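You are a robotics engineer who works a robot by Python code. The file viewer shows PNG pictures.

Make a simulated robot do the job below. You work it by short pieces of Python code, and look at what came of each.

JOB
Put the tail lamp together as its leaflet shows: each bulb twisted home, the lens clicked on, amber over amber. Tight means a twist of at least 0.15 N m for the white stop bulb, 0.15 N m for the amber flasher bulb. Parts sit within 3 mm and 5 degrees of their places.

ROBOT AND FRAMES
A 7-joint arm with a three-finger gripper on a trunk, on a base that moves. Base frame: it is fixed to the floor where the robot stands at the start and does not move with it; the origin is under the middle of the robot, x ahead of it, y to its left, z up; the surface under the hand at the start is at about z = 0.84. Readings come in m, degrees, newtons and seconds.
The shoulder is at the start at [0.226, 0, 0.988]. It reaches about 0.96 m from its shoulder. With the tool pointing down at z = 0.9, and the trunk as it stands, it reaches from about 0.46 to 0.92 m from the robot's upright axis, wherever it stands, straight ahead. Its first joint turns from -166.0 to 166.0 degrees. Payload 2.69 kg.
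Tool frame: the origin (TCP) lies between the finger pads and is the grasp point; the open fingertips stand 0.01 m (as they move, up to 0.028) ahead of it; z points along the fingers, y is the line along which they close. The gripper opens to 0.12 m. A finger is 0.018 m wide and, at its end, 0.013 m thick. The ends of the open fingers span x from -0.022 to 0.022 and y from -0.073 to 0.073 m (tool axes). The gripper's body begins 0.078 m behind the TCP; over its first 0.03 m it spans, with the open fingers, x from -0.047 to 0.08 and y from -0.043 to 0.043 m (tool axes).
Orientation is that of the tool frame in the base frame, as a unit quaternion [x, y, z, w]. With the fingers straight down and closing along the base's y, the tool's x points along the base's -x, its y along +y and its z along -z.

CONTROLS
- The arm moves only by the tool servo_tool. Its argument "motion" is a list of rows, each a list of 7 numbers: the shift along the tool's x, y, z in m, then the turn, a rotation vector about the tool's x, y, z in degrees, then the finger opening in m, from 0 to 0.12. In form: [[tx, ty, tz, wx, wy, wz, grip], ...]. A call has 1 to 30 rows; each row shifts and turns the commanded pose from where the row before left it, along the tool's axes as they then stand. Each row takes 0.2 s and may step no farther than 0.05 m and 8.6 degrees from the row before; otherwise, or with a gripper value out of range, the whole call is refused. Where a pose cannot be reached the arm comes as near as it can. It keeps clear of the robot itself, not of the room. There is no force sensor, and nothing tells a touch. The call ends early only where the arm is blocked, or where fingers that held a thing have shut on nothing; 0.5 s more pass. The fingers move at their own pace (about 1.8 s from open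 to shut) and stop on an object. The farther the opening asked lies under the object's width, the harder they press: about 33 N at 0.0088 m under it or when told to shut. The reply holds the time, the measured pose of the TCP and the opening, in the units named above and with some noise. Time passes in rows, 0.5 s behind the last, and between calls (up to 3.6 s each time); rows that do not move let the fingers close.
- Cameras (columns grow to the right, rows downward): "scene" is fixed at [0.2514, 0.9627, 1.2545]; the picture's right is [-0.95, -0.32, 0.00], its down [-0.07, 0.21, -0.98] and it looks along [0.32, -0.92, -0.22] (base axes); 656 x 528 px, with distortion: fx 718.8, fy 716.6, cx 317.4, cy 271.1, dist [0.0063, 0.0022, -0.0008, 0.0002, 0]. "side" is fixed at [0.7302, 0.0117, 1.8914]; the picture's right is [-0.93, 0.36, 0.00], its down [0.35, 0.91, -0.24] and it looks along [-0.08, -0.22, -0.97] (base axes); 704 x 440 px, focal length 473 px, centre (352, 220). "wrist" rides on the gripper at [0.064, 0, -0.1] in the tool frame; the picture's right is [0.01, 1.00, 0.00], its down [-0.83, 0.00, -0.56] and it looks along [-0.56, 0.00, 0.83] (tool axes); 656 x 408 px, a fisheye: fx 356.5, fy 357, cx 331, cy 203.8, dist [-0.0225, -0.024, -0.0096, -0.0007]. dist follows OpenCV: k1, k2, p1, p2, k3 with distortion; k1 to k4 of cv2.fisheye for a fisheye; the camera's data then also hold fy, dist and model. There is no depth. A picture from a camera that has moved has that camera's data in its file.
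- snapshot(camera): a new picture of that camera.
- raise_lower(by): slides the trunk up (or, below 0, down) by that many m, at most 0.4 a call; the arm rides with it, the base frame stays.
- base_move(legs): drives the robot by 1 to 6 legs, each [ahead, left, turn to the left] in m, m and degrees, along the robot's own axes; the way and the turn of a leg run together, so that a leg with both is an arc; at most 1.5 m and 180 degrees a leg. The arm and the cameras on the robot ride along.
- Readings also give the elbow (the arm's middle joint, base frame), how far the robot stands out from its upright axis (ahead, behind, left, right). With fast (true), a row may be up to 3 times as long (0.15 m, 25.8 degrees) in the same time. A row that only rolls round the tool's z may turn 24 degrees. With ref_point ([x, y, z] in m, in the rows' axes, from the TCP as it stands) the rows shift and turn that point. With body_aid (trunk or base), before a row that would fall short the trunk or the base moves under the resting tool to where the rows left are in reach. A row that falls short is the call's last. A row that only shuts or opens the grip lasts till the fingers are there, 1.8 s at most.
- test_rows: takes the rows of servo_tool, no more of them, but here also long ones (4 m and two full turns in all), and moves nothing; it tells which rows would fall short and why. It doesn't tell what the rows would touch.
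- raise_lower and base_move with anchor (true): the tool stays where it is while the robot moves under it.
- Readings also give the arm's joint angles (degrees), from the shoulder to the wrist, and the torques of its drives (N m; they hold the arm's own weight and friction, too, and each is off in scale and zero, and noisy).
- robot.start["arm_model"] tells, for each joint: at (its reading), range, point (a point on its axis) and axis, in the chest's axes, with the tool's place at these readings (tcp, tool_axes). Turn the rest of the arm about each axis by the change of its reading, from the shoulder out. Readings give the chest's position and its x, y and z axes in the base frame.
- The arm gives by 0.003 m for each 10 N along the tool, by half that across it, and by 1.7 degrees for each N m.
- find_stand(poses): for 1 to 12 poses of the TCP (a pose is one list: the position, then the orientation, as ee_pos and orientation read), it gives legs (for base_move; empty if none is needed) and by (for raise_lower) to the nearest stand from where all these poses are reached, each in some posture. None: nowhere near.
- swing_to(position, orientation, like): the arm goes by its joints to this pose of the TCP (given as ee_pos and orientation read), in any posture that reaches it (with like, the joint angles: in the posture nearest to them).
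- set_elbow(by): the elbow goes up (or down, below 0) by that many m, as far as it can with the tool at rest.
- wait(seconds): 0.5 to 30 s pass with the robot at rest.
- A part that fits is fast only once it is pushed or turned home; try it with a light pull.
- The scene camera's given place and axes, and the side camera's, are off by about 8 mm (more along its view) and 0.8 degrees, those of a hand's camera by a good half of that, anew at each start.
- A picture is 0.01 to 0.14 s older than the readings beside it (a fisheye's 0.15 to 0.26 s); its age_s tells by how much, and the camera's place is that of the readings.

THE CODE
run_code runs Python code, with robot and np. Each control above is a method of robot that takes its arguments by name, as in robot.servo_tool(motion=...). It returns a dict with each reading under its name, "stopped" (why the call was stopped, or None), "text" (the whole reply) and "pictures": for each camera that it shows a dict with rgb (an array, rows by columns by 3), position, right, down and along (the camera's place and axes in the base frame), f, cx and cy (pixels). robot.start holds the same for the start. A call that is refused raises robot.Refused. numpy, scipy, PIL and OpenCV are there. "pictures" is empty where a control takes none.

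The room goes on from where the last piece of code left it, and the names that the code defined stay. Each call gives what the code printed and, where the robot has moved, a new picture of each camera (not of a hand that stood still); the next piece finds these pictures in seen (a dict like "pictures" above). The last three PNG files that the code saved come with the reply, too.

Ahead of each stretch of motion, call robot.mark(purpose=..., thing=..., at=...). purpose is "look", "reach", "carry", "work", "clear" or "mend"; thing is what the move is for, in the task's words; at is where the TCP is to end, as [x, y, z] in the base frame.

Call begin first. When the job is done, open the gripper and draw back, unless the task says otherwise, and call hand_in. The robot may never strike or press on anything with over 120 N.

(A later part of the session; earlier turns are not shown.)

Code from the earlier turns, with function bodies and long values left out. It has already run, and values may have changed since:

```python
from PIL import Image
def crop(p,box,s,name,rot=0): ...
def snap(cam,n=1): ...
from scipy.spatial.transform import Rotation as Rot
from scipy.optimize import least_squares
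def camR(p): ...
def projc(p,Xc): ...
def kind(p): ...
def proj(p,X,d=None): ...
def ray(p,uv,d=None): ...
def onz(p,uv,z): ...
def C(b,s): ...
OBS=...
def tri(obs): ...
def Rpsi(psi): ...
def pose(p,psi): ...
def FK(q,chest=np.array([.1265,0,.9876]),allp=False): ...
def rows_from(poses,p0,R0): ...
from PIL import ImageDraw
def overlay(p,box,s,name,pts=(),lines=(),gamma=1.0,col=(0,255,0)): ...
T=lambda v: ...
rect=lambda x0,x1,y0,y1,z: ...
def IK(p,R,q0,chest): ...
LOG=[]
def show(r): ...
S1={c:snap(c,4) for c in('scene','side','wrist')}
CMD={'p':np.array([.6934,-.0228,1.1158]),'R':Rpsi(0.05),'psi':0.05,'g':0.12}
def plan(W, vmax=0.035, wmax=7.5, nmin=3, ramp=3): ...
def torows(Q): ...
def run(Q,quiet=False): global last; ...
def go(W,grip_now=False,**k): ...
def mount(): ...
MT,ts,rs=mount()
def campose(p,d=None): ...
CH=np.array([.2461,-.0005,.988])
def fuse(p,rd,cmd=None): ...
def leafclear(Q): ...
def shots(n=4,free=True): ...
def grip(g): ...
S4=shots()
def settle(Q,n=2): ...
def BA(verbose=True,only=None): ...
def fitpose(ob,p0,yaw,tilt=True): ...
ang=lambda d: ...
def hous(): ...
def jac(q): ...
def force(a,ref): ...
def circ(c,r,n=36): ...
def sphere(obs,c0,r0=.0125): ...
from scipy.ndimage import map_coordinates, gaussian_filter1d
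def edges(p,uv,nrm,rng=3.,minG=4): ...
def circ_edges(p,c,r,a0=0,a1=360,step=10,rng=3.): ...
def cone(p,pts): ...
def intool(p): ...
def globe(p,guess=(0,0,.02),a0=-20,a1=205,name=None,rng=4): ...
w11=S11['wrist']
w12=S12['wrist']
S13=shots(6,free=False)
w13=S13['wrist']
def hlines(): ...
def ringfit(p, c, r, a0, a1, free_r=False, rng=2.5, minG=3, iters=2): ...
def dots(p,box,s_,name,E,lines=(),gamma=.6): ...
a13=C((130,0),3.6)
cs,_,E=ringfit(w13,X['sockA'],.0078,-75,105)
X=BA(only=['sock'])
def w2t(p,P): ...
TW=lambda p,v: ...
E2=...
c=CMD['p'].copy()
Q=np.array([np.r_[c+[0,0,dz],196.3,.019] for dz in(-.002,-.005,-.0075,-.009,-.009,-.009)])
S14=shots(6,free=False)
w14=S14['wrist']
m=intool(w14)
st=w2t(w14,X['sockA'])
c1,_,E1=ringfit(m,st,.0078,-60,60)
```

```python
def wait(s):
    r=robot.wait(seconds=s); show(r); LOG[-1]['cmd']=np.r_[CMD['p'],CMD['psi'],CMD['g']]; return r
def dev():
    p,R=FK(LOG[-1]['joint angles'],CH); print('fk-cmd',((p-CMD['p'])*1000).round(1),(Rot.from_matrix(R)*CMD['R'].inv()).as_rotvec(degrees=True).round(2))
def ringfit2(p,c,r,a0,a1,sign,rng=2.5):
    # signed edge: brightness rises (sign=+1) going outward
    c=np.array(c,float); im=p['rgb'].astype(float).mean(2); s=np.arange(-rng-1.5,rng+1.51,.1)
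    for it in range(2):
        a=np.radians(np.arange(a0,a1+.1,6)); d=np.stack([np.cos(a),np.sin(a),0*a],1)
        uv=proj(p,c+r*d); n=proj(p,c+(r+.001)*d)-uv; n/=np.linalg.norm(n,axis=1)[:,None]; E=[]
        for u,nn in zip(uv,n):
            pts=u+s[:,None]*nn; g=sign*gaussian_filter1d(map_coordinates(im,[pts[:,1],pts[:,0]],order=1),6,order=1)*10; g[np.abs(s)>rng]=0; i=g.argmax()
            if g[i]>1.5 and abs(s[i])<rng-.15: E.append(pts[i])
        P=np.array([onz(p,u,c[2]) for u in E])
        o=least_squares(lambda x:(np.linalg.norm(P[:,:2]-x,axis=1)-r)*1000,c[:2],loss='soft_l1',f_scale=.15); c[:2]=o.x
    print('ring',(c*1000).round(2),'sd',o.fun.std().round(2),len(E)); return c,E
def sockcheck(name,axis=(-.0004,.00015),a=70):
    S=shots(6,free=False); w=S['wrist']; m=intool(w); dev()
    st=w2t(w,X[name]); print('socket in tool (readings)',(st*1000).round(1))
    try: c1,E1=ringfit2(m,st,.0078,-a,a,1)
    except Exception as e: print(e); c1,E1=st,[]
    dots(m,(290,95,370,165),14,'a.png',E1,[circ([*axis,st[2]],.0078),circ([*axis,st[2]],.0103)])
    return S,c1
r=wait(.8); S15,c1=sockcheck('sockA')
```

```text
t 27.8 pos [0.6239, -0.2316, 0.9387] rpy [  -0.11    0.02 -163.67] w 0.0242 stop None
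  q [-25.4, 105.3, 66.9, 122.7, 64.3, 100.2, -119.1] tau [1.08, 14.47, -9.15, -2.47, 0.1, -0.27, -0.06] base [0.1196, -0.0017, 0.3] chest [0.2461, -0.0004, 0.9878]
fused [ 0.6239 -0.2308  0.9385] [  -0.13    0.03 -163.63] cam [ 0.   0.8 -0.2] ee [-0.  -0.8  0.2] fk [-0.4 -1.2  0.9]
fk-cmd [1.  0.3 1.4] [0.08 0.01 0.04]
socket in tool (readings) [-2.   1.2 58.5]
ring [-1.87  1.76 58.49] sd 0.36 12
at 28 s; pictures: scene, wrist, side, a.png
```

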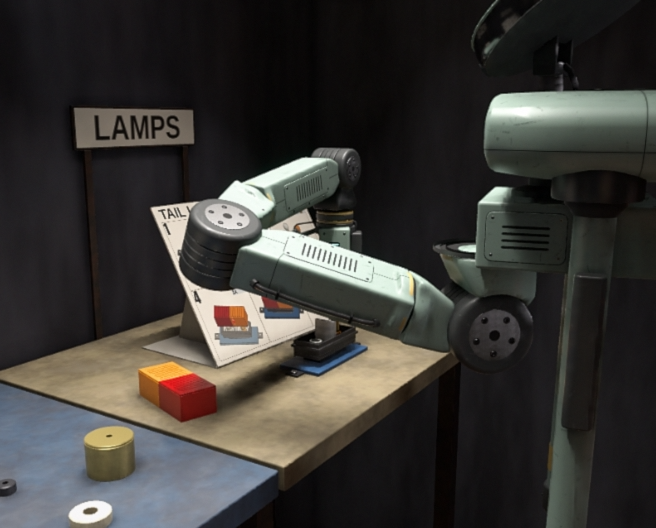

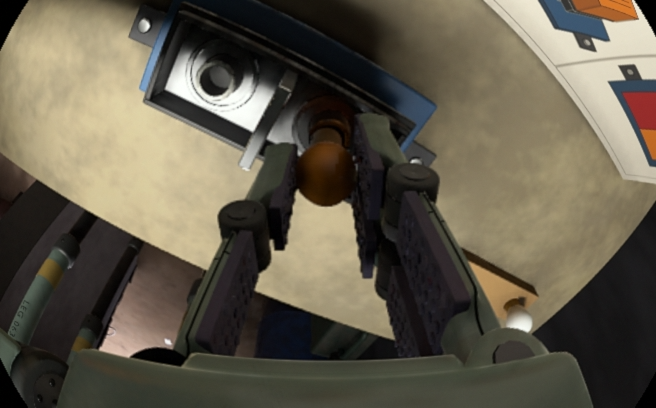

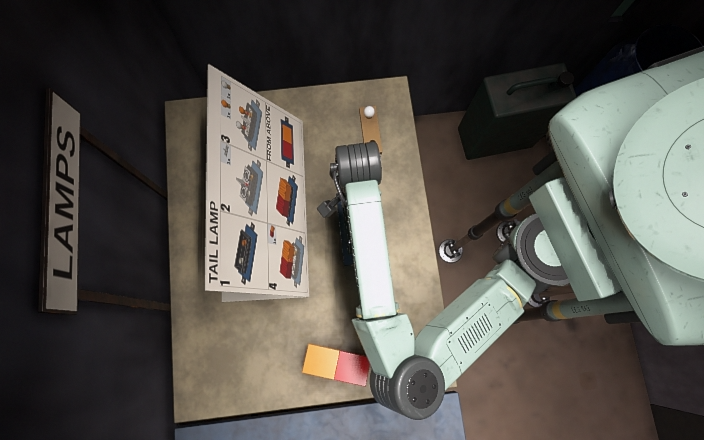

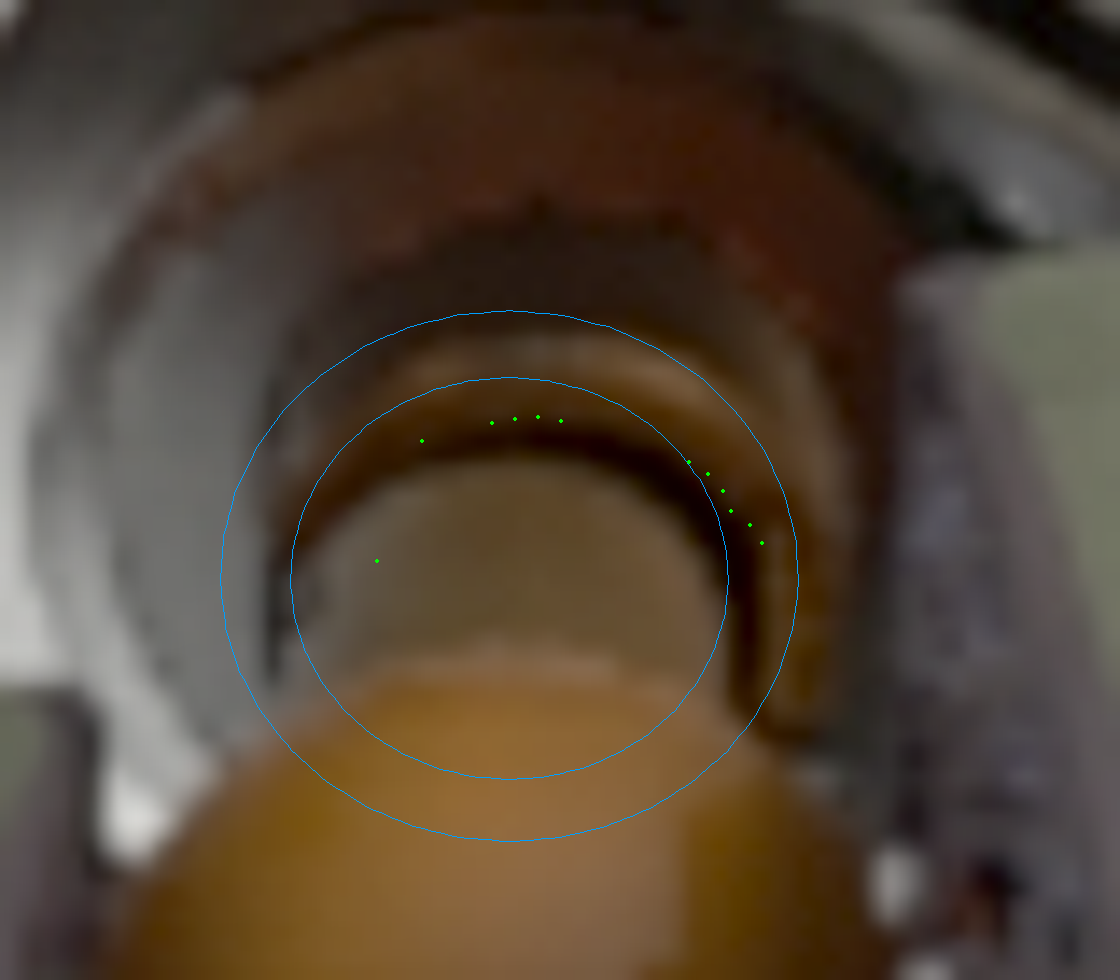

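```python
t=CMD['p']+CMD['R'].apply([-.0014,.0014,.002])
r=run(np.array([np.r_[t,196.3,.019]]*3)); S16,c1=sockcheck('sockA')
```

```text
t 28.5 pos [0.6212, -0.2339, 0.9373] rpy [  -0.11    0.02 -163.67] w 0.0242 stop None
  q [-25.0, 105.3, 67.2, 122.8, 64.5, 99.9, -119.4] tau [0.41, 13.64, -8.94, -2.53, 0.13, -0.31, 0.0] base [0.1196, -0.0017, 0.3] chest [0.2461, -0.0004, 0.9879]
  cmd [  0.6216  -0.2341   0.936  196.3      0.019 ] err mm [-0.4  0.2  1.3]
fused [ 0.622  -0.2333  0.9366] [  -0.08    0.02 -163.68] cam [ 0.8  0.6 -0.7] ee [-0.8 -0.6  0.7] fk [ 0.2 -1.2  0.8]
fk-cmd [ 0.6 -0.5  1.4] [ 0.04 -0.02 -0.03]
socket in tool (readings) [ 0.6 -0.7 56.6]
ring [ 1.74 -1.41 56.65] sd 0.34 21
at 29 s; pictures: scene, wrist, side, a.png
```

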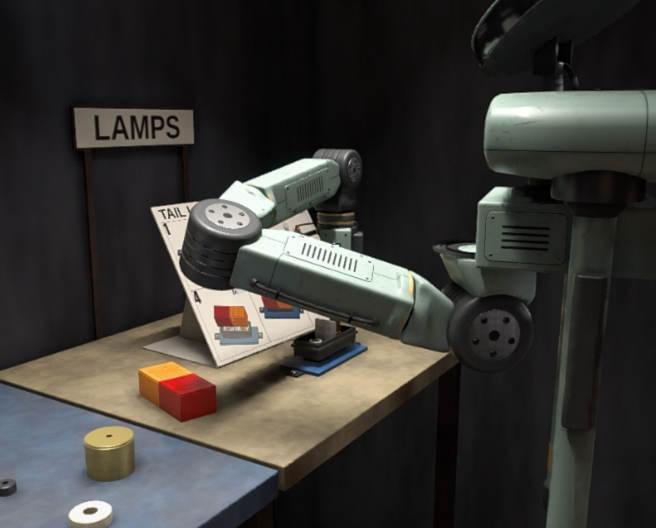

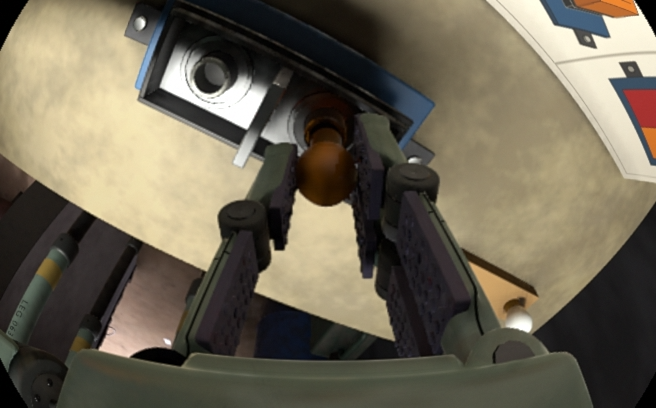

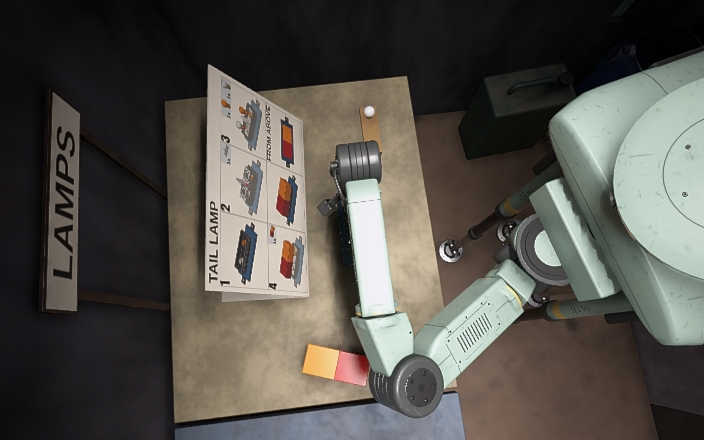

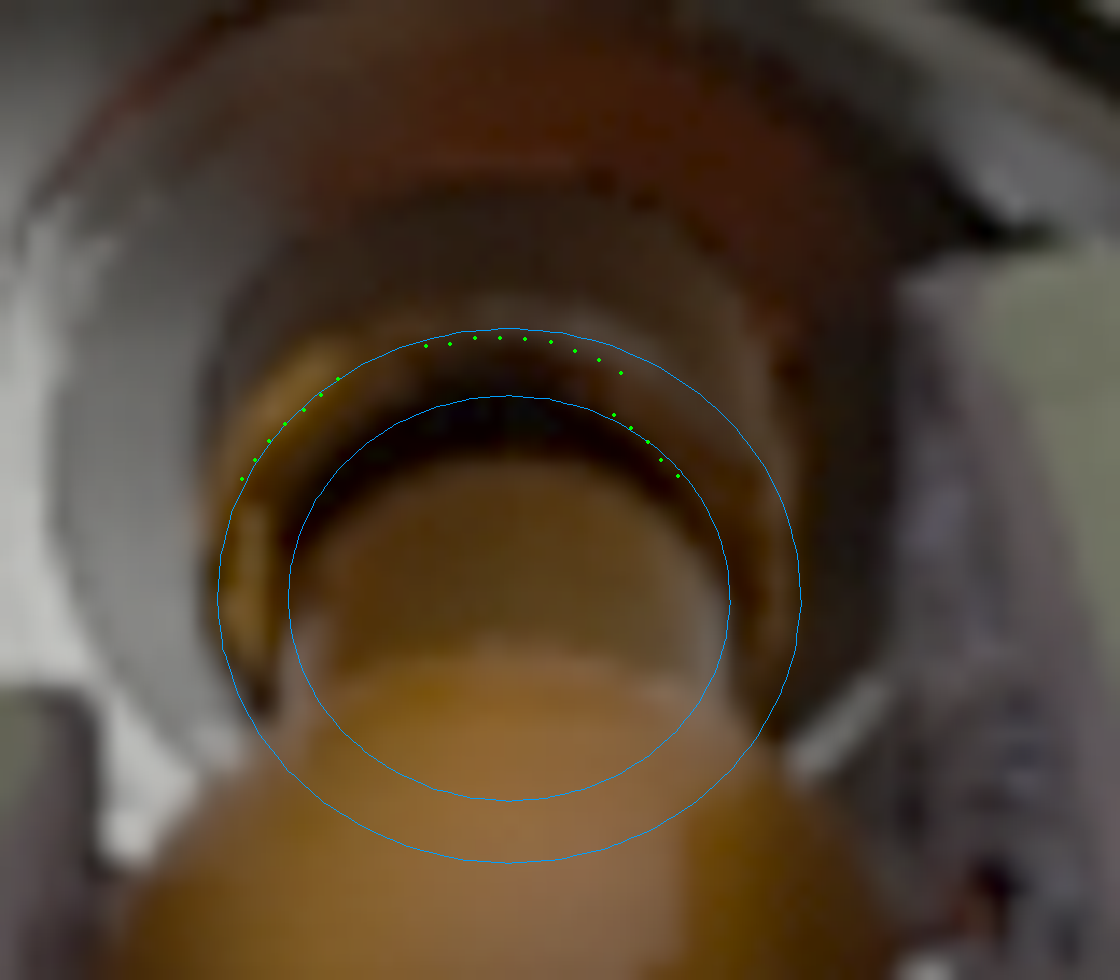

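```python
ref=LOG[-1]
t=CMD['p']+CMD['R'].apply([.0009,-.0005,0])
r=run(np.array([np.r_[t+[0,0,dz],196.3,.019] for dz in(-.0005,-.002,-.0035,-.005,-.0065,-.0075,-.0075)])); force(LOG[-1],ref); S17,c1=sockcheck('sockA')
```

```text
t 30.0 pos [0.6223, -0.2314, 0.9298] rpy [  -0.1     0.13 -163.68] w 0.0242 stop None
  q [-25.2, 104.9, 68.1, 123.4, 65.3, 99.3, -119.5] tau [0.93, 13.74, -8.75, -2.15, -0.15, -0.46, -0.03] base [0.1196, -0.0017, 0.3] chest [0.2461, -0.0004, 0.9878]
  cmd [  0.6223  -0.2334   0.9285 196.3      0.019 ] err mm [-0.   2.   1.3]
  F [-1.35 -0.36 -0.49  0.03] fk [ 0.623  -0.2339  0.9299] [  -0.1    0.1 -163.6]
fused [ 0.6223 -0.2318  0.9295] [  -0.09    0.04 -163.64] cam [-0.  -0.4 -0.3] ee [0.  0.4 0.3] fk [ 0.8 -2.1  0.3]
fk-cmd [ 0.7 -0.5  1.4] [ 0.12 -0.07  0.1 ]
socket in tool (readings) [-0.1  0.7 49.5]
ring [ 1.14  0.42 49.53] sd 0.16 16
at 30 s; pictures: scene, wrist, side, a.png
```

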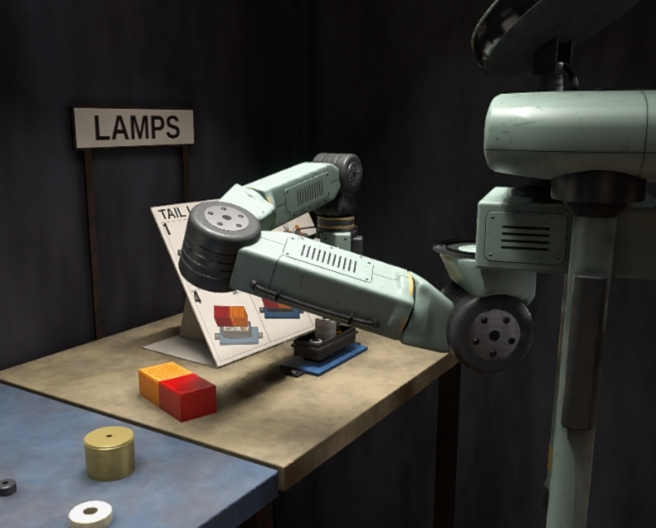

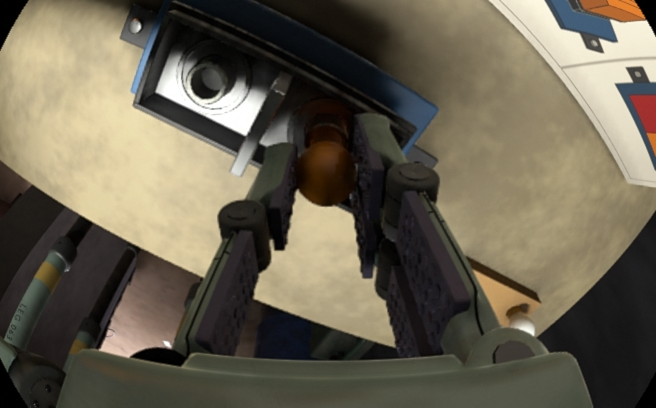

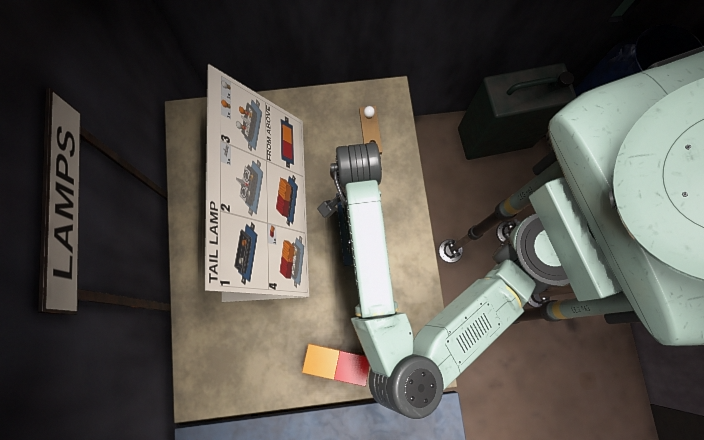

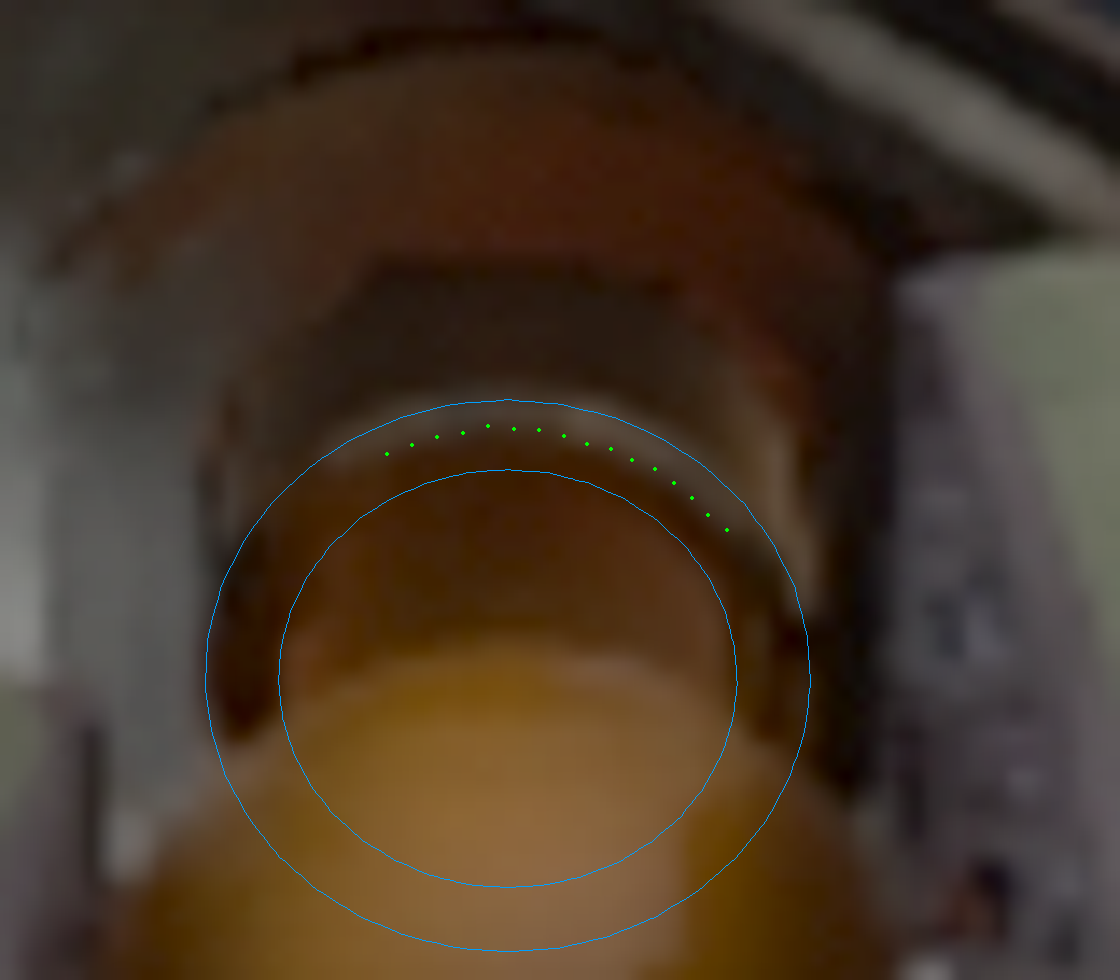

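```python
t=CMD['p'].copy()
r=run(np.array([np.r_[t+[0,0,dz],196.3,.019] for dz in(-.002,-.004,-.006,-.008,-.0095,-.011,-.011)])); force(LOG[-1],ref); S18,c1=sockcheck('sockA')
g=globe(S18['wrist'],guess=(0,0,.019),a0=35,a1=150,name='b.png')
```

```text
t 31.5 pos [0.6237, -0.2332, 0.9222] rpy [  -0.1     0.13 -163.56] w 0.0242 stop None
  q [-25.3, 104.4, 69.1, 124.1, 66.2, 98.6, -119.7] tau [2.43, 11.71, -6.37, -0.14, -0.47, -1.16, 0.0] base [0.1196, -0.0017, 0.3] chest [0.2459, -0.0001, 0.9881]
  cmd [  0.6223  -0.2334   0.9175 196.3      0.019 ] err mm [1.4 0.2 4.7]
  F [ -3.62  -2.98 -10.41  -0.02] fk [ 0.623  -0.2338  0.9213] [  -0.13    0.11 -163.54]
fused [ 0.6229 -0.2319  0.9211] [  -0.1     0.14 -163.55] cam [-0.8  1.3 -1.1] ee [ 0.8 -1.3  1.1] fk [ 0.1 -1.9  0.2]
fk-cmd [ 0.7 -0.5  3.8] [ 0.16 -0.07  0.16]
socket in tool (readings) [-0.8  0.4 41.1]
ring [ 0.56  0.45 41.13] sd 0.16 14
globe by size [-0.0032 -0.0008  0.0223] at z [-0.0013 -0.0008  0.019 ] sd 0.7 18 px [323.   175.99] 30.7
at 32 s; pictures: scene, wrist, side, a.png, b.png
```

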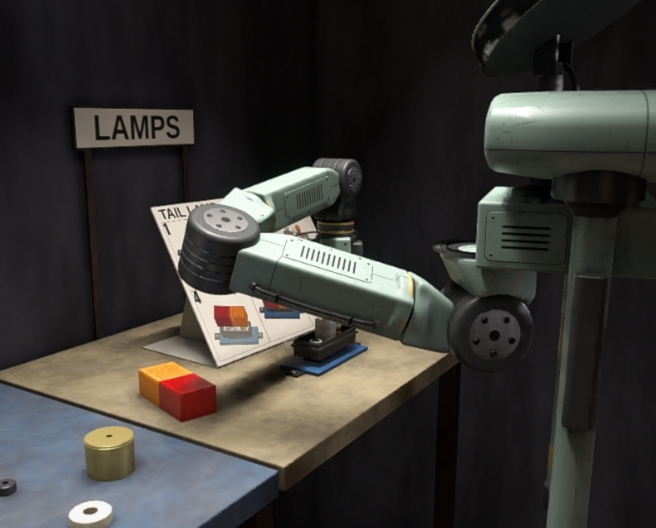

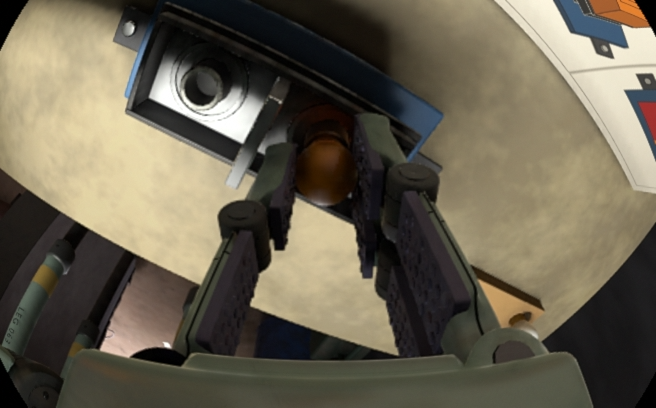

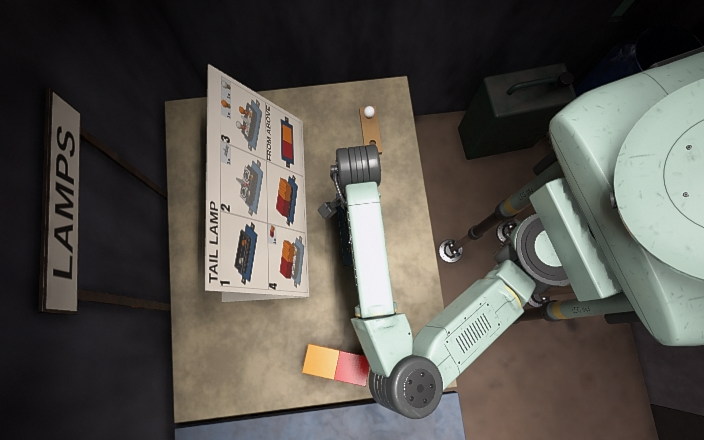

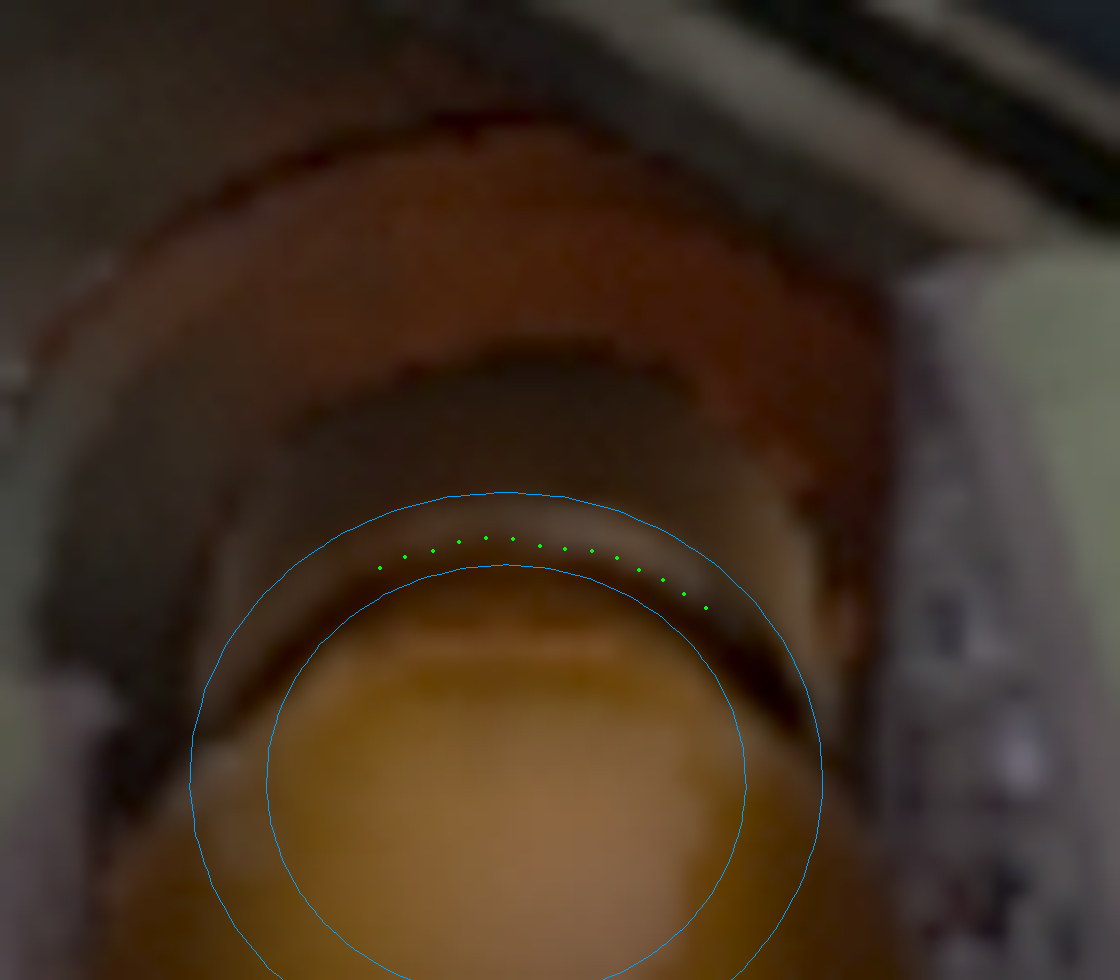

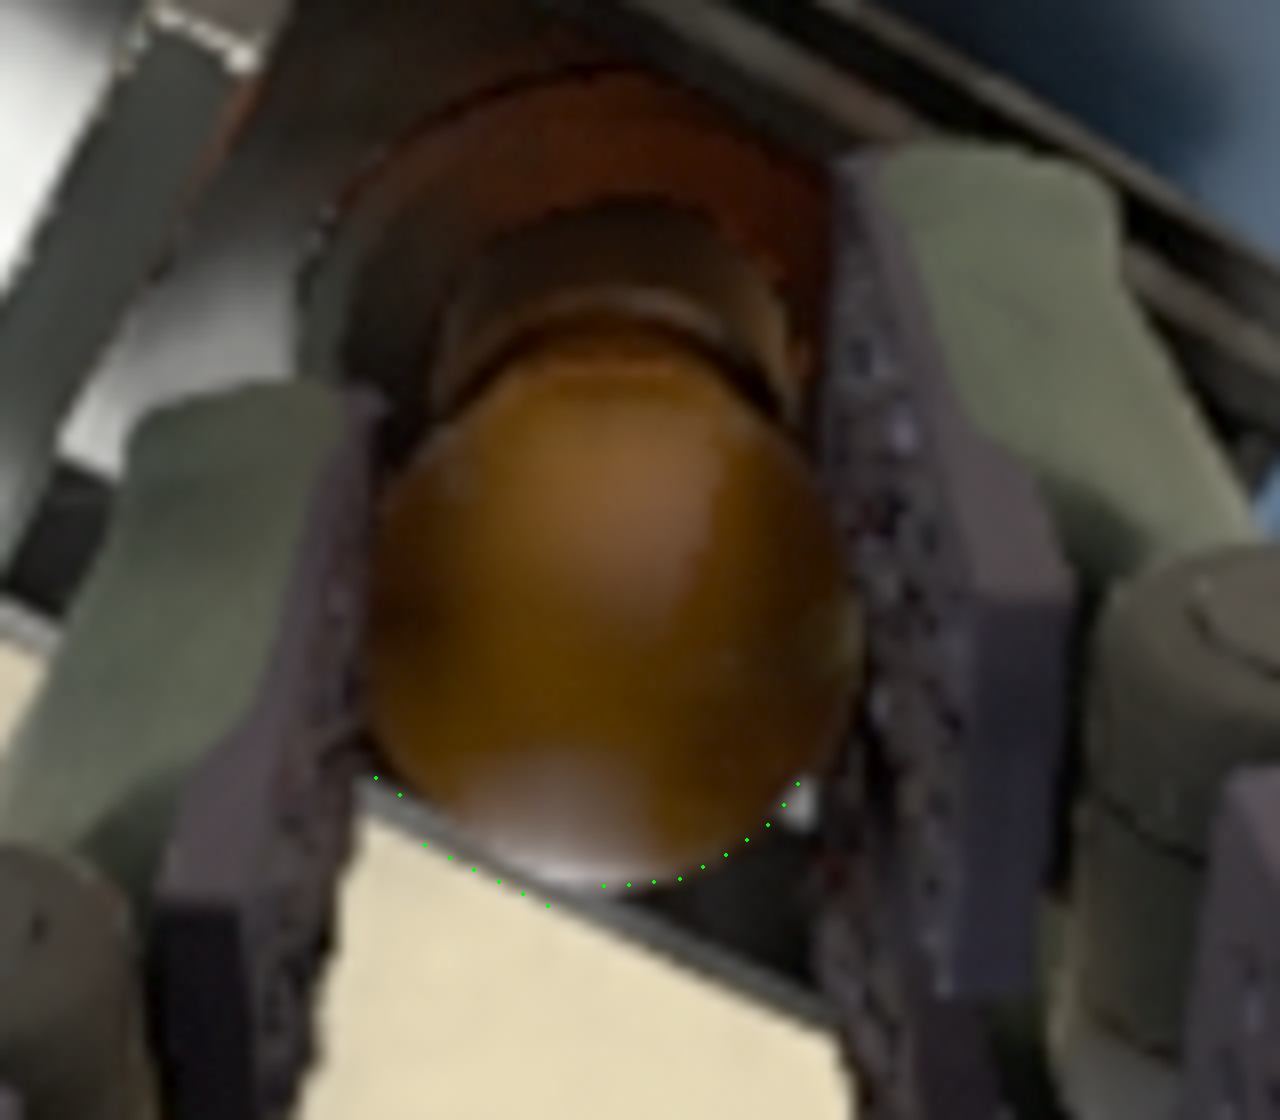

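```python
robot.mark(purpose='work',thing='amber flasher bulb',at=[.6225,-.2324,.921])
def twist(total,g,step=5.,per=3,lim=.2,dz=0.):
    done=0
    while done<total-1e-6:
        n=int(min(per,round((total-done)/step)))
        Q=np.array([np.r_[CMD['p']+[0,0,dz*step*(i+1)/total],CMD['psi']-step*(i+1),g] for i in range(n)])
        r=run(Q); done+=n*step; force(LOG[-1],ref); dev()
        if r['stopped'] or abs(r['joint torques'][6])>lim: break
    return r
r=twist(45,.022,lim=.17)
```

```text
t 32.5 pos [0.6223, -0.2319, 0.9194] rpy [   0.12    0.23 -178.62] w 0.0235 stop None
  q [-25.7, 104.8, 69.4, 124.4, 66.2, 97.8, -104.3] tau [1.63, 13.13, -8.03, -1.6, 0.09, -0.5, 0.01] base [0.1196, -0.0017, 0.3] chest [0.2458, -0.0004, 0.9878]
  cmd [  0.6223  -0.2334   0.9175 181.3      0.022 ] err mm [-0.   1.5  1.9]
  F [-0.74 -0.97 -3.89 -0.04] fk [ 0.623  -0.2336  0.9199] [   0.08    0.19 -178.74]
fk-cmd [ 0.7 -0.3  2.4] [-0.08 -0.19 -0.04]
t 33.4 pos [0.6223, -0.2319, 0.9193] rpy [  0.09   0.24 166.56] w 0.0235 stop None
  q [-24.9, 102.8, 68.5, 124.4, 67.2, 99.7, -90.4] tau [1.61, 13.3, -8.32, -1.65, 0.11, -0.27, -0.01] base [0.1196, -0.0017, 0.3] chest [0.246, -0.0004, 0.9878]
  cmd [  0.6223  -0.2334   0.9175 166.3      0.022 ] err mm [-0.   1.5  1.8]
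  F [-0.59 -0.11 -2.8  -0.03] fk [ 0.623  -0.2338  0.9197] [  0.07   0.18 166.51]
fk-cmd [ 0.7 -0.5  2.2] [-0.11 -0.15  0.21]
t 34.4 pos [0.6224, -0.2322, 0.919] rpy [ -0.36   0.03 151.29] w 0.0235 stop None
  q [-25.1, 104.1, 69.1, 124.2, 66.5, 98.8, -74.7] tau [2.82, 13.6, -9.08, -1.97, -0.16, -1.26, -0.01] base [0.1196, -0.0016, 0.3] chest [0.2445, 0.0008, 0.9872]
  cmd [  0.6223  -0.2334   0.9175 151.3      0.022 ] err mm [0.1 1.2 1.5]
  F [-2.44 -3.84 -1.1  -0.01] fk [ 0.6228 -0.2342  0.9202] [ -0.24   0.04 151.21]
fk-cmd [ 0.5 -0.8  2.7] [ 0.19 -0.15 -0.09]
at 34 s; pictures: scene, wrist, side
```

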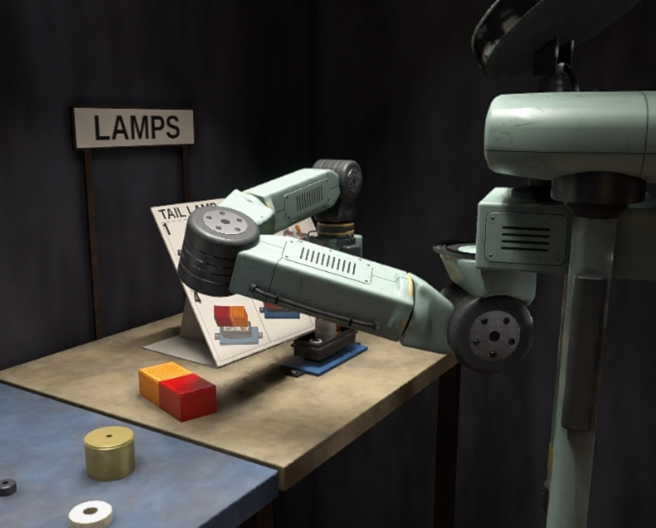

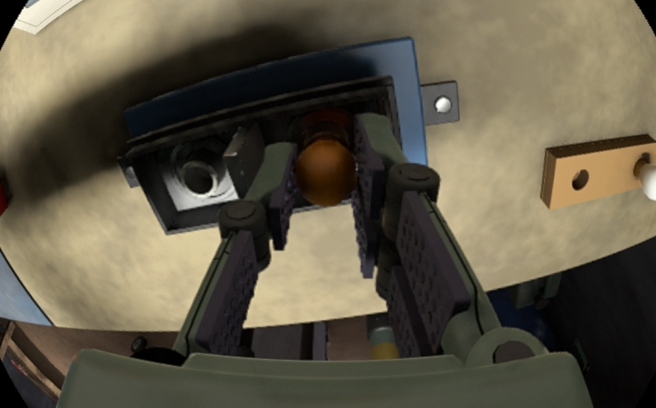

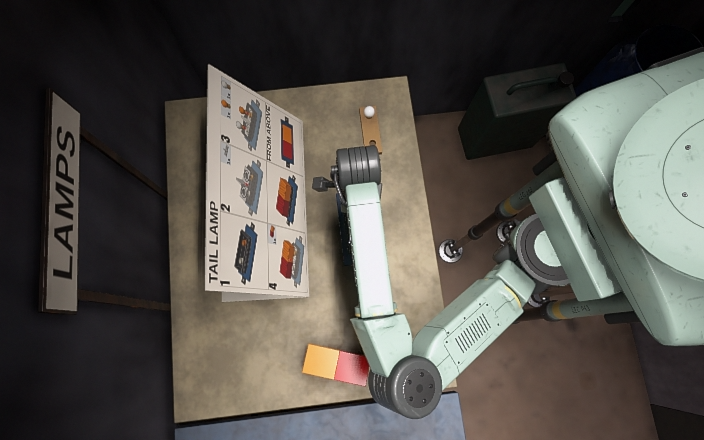

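```python
S19=shots(6,free=False)
def strip(ws,name,box=(280,110,372,215),s=4.6,gamma=.55):
    ims=[overlay(w,box,s,name,gamma=gamma) for w in ws]; W_=sum(i.width for i in ims); o=Image.new('RGB',(W_,ims[0].height)); x=0
    for i in ims: o.paste(i,(x,0)); x+=i.width
    d=ImageDraw.Draw(o)
    for v in(141,206):
        for xx in range(0,W_,14): d.line([xx,(v+.5-box[1])*s,xx+3,(v+.5-box[1])*s],fill=(0,255,0))
    o.save(name)
strip([w13,S18['wrist'],S19['wrist']],'a.png')
overlay(S19['wrist'],(110,30,470,250),3.5,'b.png',[X[n] for n in X],gamma=.55)
overlay(S19['wrist'],(535,125,656,215),9,'c.png',gamma=.7)
```

```text
fused [ 0.6224 -0.232   0.9185] [ -0.29   0.05 151.27] cam [-0.   0.2 -0.5] ee [ 0.  -0.2  0.5] fk [ 0.5 -2.2  1.8]
at 34 s; pictures: a.png, b.png, c.png
```

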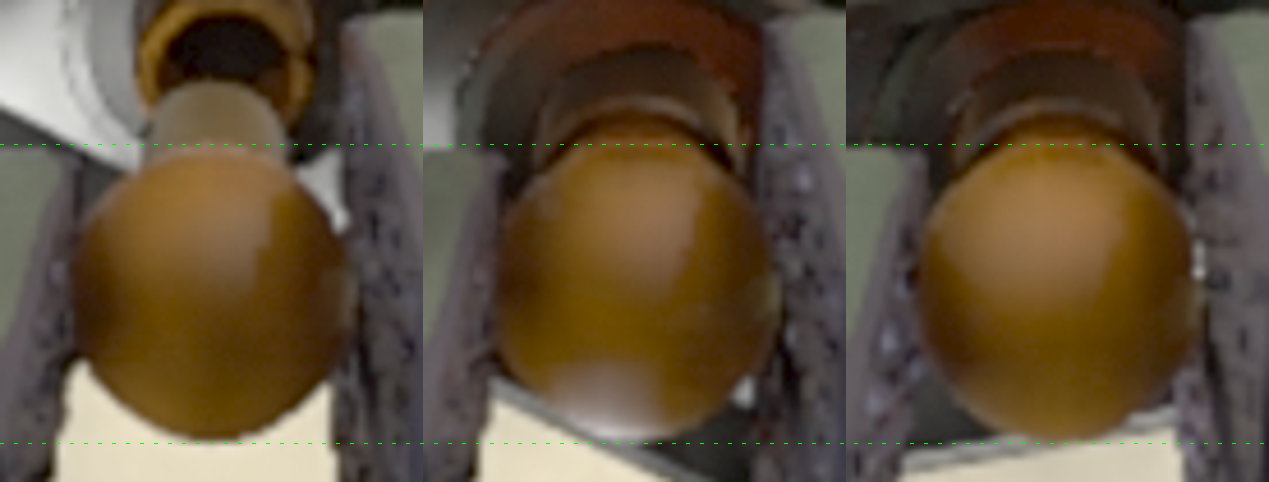

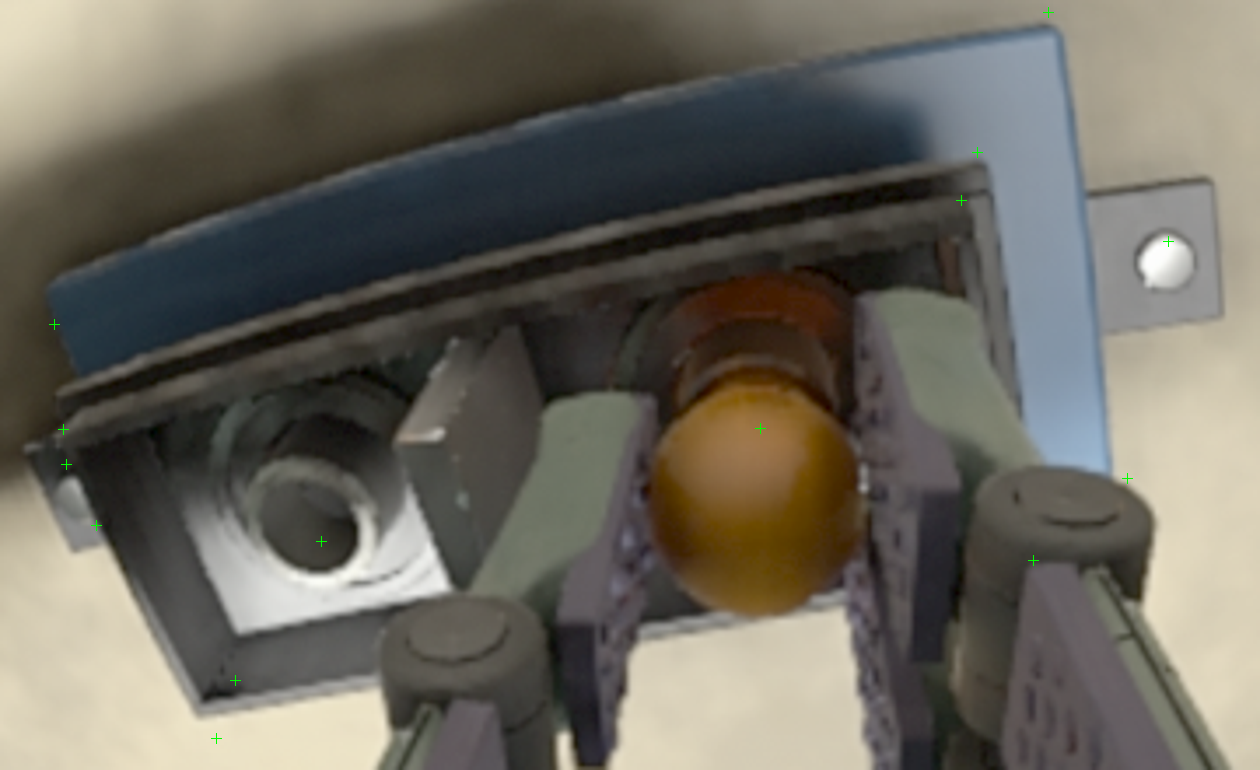

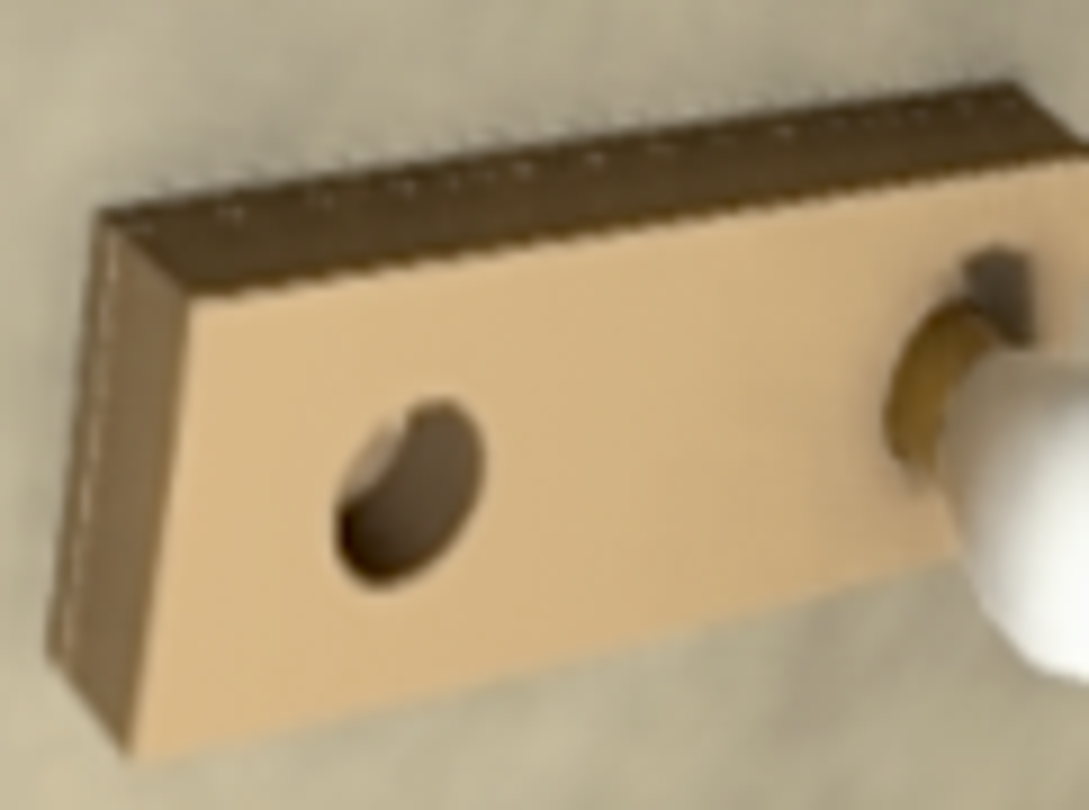

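```python
Q=np.array([np.r_[CMD['p']+np.array([.0002,.0005,-.001])*(i+1)/3,CMD['psi']-5*(i+1),.019] for i in range(3)])
r=run(Q); force(LOG[-1],ref); dev()
if abs(r['joint torques'][6])<.17: r=twist(60,.019,lim=.17,dz=-.001)
```

```text
t 35.2 pos [0.622, -0.2327, 0.9191] rpy [ -0.21  -0.08 136.46] w 0.024 stop None
  q [-25.6, 105.1, 69.7, 124.2, 65.9, 97.7, -59.3] tau [1.59, 14.09, -8.2, -1.93, -0.07, -0.07, -0.07] base [0.1196, -0.0017, 0.3] chest [0.2441, 0.0006, 0.9873]
  cmd [  0.6225  -0.2329   0.9165 136.3      0.019 ] err mm [-0.5  0.2  2.6]
  F [-1.    0.85 -1.28  0.04] fk [ 0.6229 -0.2338  0.9195] [ -0.14  -0.16 136.38]
fk-cmd [ 0.4 -0.9  3. ] [0.21 0.02 0.08]
t 36.3 pos [0.622, -0.2327, 0.9189] rpy [ -0.16   0.04 121.59] w 0.024 stop None
  q [-24.8, 103.0, 68.6, 124.3, 67.0, 99.7, -45.4] tau [1.22, 13.19, -8.27, -1.95, 0.02, -0.22, 0.07] base [0.1196, -0.0017, 0.3] chest [0.2444, 0.0006, 0.9872]
  cmd [  0.6225  -0.2329   0.9163 121.3      0.019 ] err mm [-0.5  0.2  2.7]
  F [-0.53  0.24 -2.28 -0.09] fk [ 0.6226 -0.234   0.9199] [ -0.11  -0.02 121.48]
fk-cmd [ 0.1 -1.1  3.6] [ 0.08 -0.08  0.18]
t 37.3 pos [0.6221, -0.2329, 0.9187] rpy [ -0.12  -0.23 106.67] w 0.024 stop None
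  q [-25.0, 103.8, 69.3, 124.2, 66.7, 98.9, -30.1] tau [2.4, 12.63, -7.8, -1.62, 0.35, -0.9, 0.12] base [0.1196, -0.0016, 0.3] chest [0.2453, 0.0002, 0.9876]
  cmd [  0.6225  -0.2329   0.916  106.3      0.019 ] err mm [-0.4 -0.   2.7]
  F [-0.1  -2.96 -5.74 -0.16] fk [ 0.6232 -0.2342  0.9183] [ -0.1   -0.27 106.59]
fk-cmd [ 0.6 -1.3  2.3] [ 0.29 -0.02  0.29]
t 38.2 pos [0.6225, -0.2321, 0.9178] rpy [-0.16 -0.16 91.46] w 0.0236 stop None
  q [-25.5, 104.9, 69.8, 124.3, 66.2, 97.7, -14.6] tau [2.11, 13.93, -7.88, -2.3, 0.36, -0.91, 0.17] base [0.1196, -0.0017, 0.3] chest [0.2455, 0.0001, 0.9873]
  cmd [ 0.6225 -0.2329  0.9158 91.3     0.019 ] err mm [-0.   0.8  2. ]
  F [ 0.34 -2.9  -3.37 -0.19] fk [ 0.6231 -0.2342  0.9182] [-0.07 -0.18 91.55]
fk-cmd [ 0.6 -1.4  2.4] [ 0.18 -0.07  0.25]
t 39.3 pos [0.6224, -0.2326, 0.9174] rpy [-0.11  0.23 76.67] w 0.0239 stop None
  q [-24.9, 102.5, 68.7, 124.4, 67.4, 99.6, -0.4] tau [0.68, 14.36, -7.68, -2.18, 0.44, 0.22, 0.27] base [0.1195, -0.0017, 0.2] chest [0.2453, 0.0, 0.9874]
  cmd [ 0.6225 -0.2329  0.9155 76.3     0.019 ] err mm [-0.1  0.3  1.9]
  F [ 1.78  1.63 -2.34 -0.29] fk [ 0.6236 -0.2342  0.9178] [-0.02  0.2  76.58]
fk-cmd [ 1.  -1.4  2.3] [-0.2   0.03  0.28]
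at 39 s; pictures: scene, wrist, side
```

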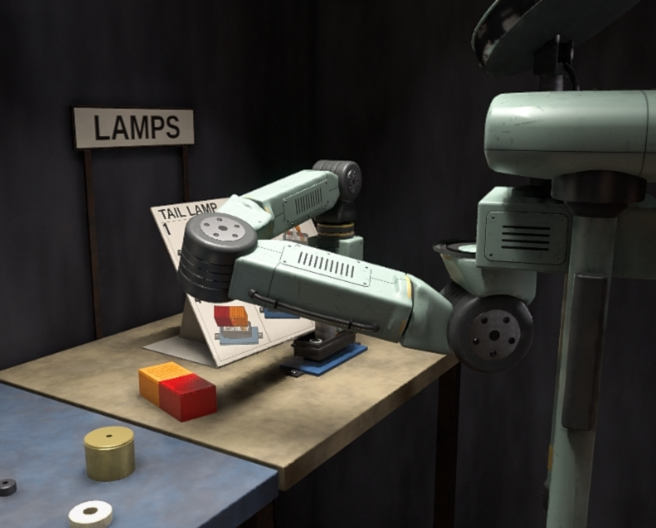

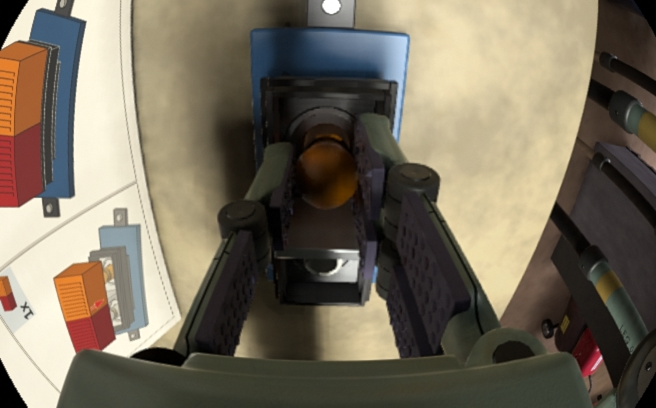

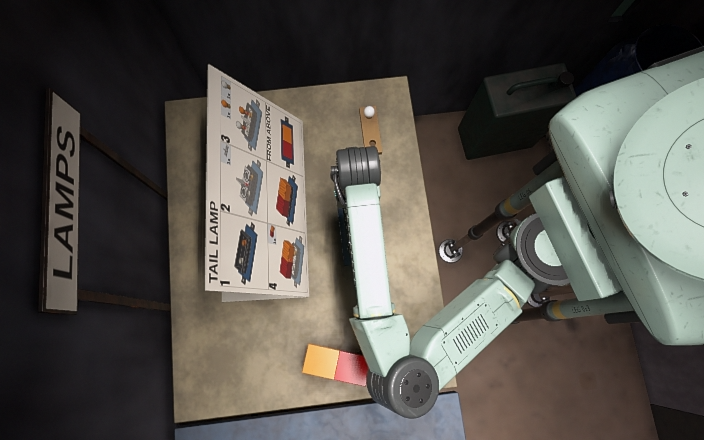

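```python
S20=shots(4,free=False)
Q=np.array([np.r_[CMD['p'],CMD['psi'],.016]]+[np.r_[CMD['p'],CMD['psi']-d,.016] for d in(2,4,6)])
r=run(Q); force(LOG[-1],ref); dev()
r=wait(.5); force(LOG[-1],ref); dev()
S21=shots(6,free=False)
strip([S18['wrist'],S20['wrist'],S21['wrist']],'a.png')
overlay(S21['wrist'],(220,0,440,320),3.5,'b.png',[X[n] for n in X],gamma=.55)
```

```text
fused [ 0.6226 -0.2329  0.9174] [-0.06  0.22 76.59] cam [ 0.2 -0.3  0. ] ee [-0.2  0.3 -0. ] fk [ 1.  -1.3  0.3]
t 40.5 pos [0.6226, -0.2318, 0.9173] rpy [-0.09  0.07 70.78] w 0.0239 stop None
  q [-25.9, 105.2, 70.0, 124.5, 66.1, 97.0, 6.5] tau [2.24, 12.41, -7.27, -2.1, 0.44, -0.85, 0.22] base [0.1196, -0.0016, 0.3] chest [0.2454, 0.0002, 0.9875]
  cmd [ 0.6225 -0.2329  0.9155 70.3     0.016 ] err mm [0.1 1.1 1.8]
  F [ 0.74 -2.96 -6.44 -0.24] fk [ 0.6232 -0.234   0.9174] [-0.07  0.08 70.71]
fk-cmd [ 0.6 -1.2  1.9] [-0.1  -0.04  0.41]
t 41.0 pos [0.6226, -0.2319, 0.9173] rpy [ 0.07  0.09 70.46] w 0.0239 stop None
  q [-25.8, 105.1, 70.0, 124.4, 66.1, 97.1, 6.8] tau [2.15, 12.51, -7.54, -1.87, 0.46, -0.84, 0.19] base [0.1196, -0.0017, 0.3] chest [0.2453, 0.0002, 0.9874]
  F [ 0.63 -2.86 -6.2  -0.22] fk [ 0.6232 -0.2344  0.9173] [ 0.02  0.1  70.4 ]
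fk-cmd [ 0.7 -1.5  1.8] [-0.09  0.05  0.1 ]
fused [ 0.6224 -0.2323  0.9169] [ 0.02  0.06 70.45] cam [-0.2 -0.4 -0.4] ee [0.2 0.4 0.4] fk [ 0.8 -2.1  0.4]
at 41 s; pictures: scene, wrist, side, a.png, b.png
```

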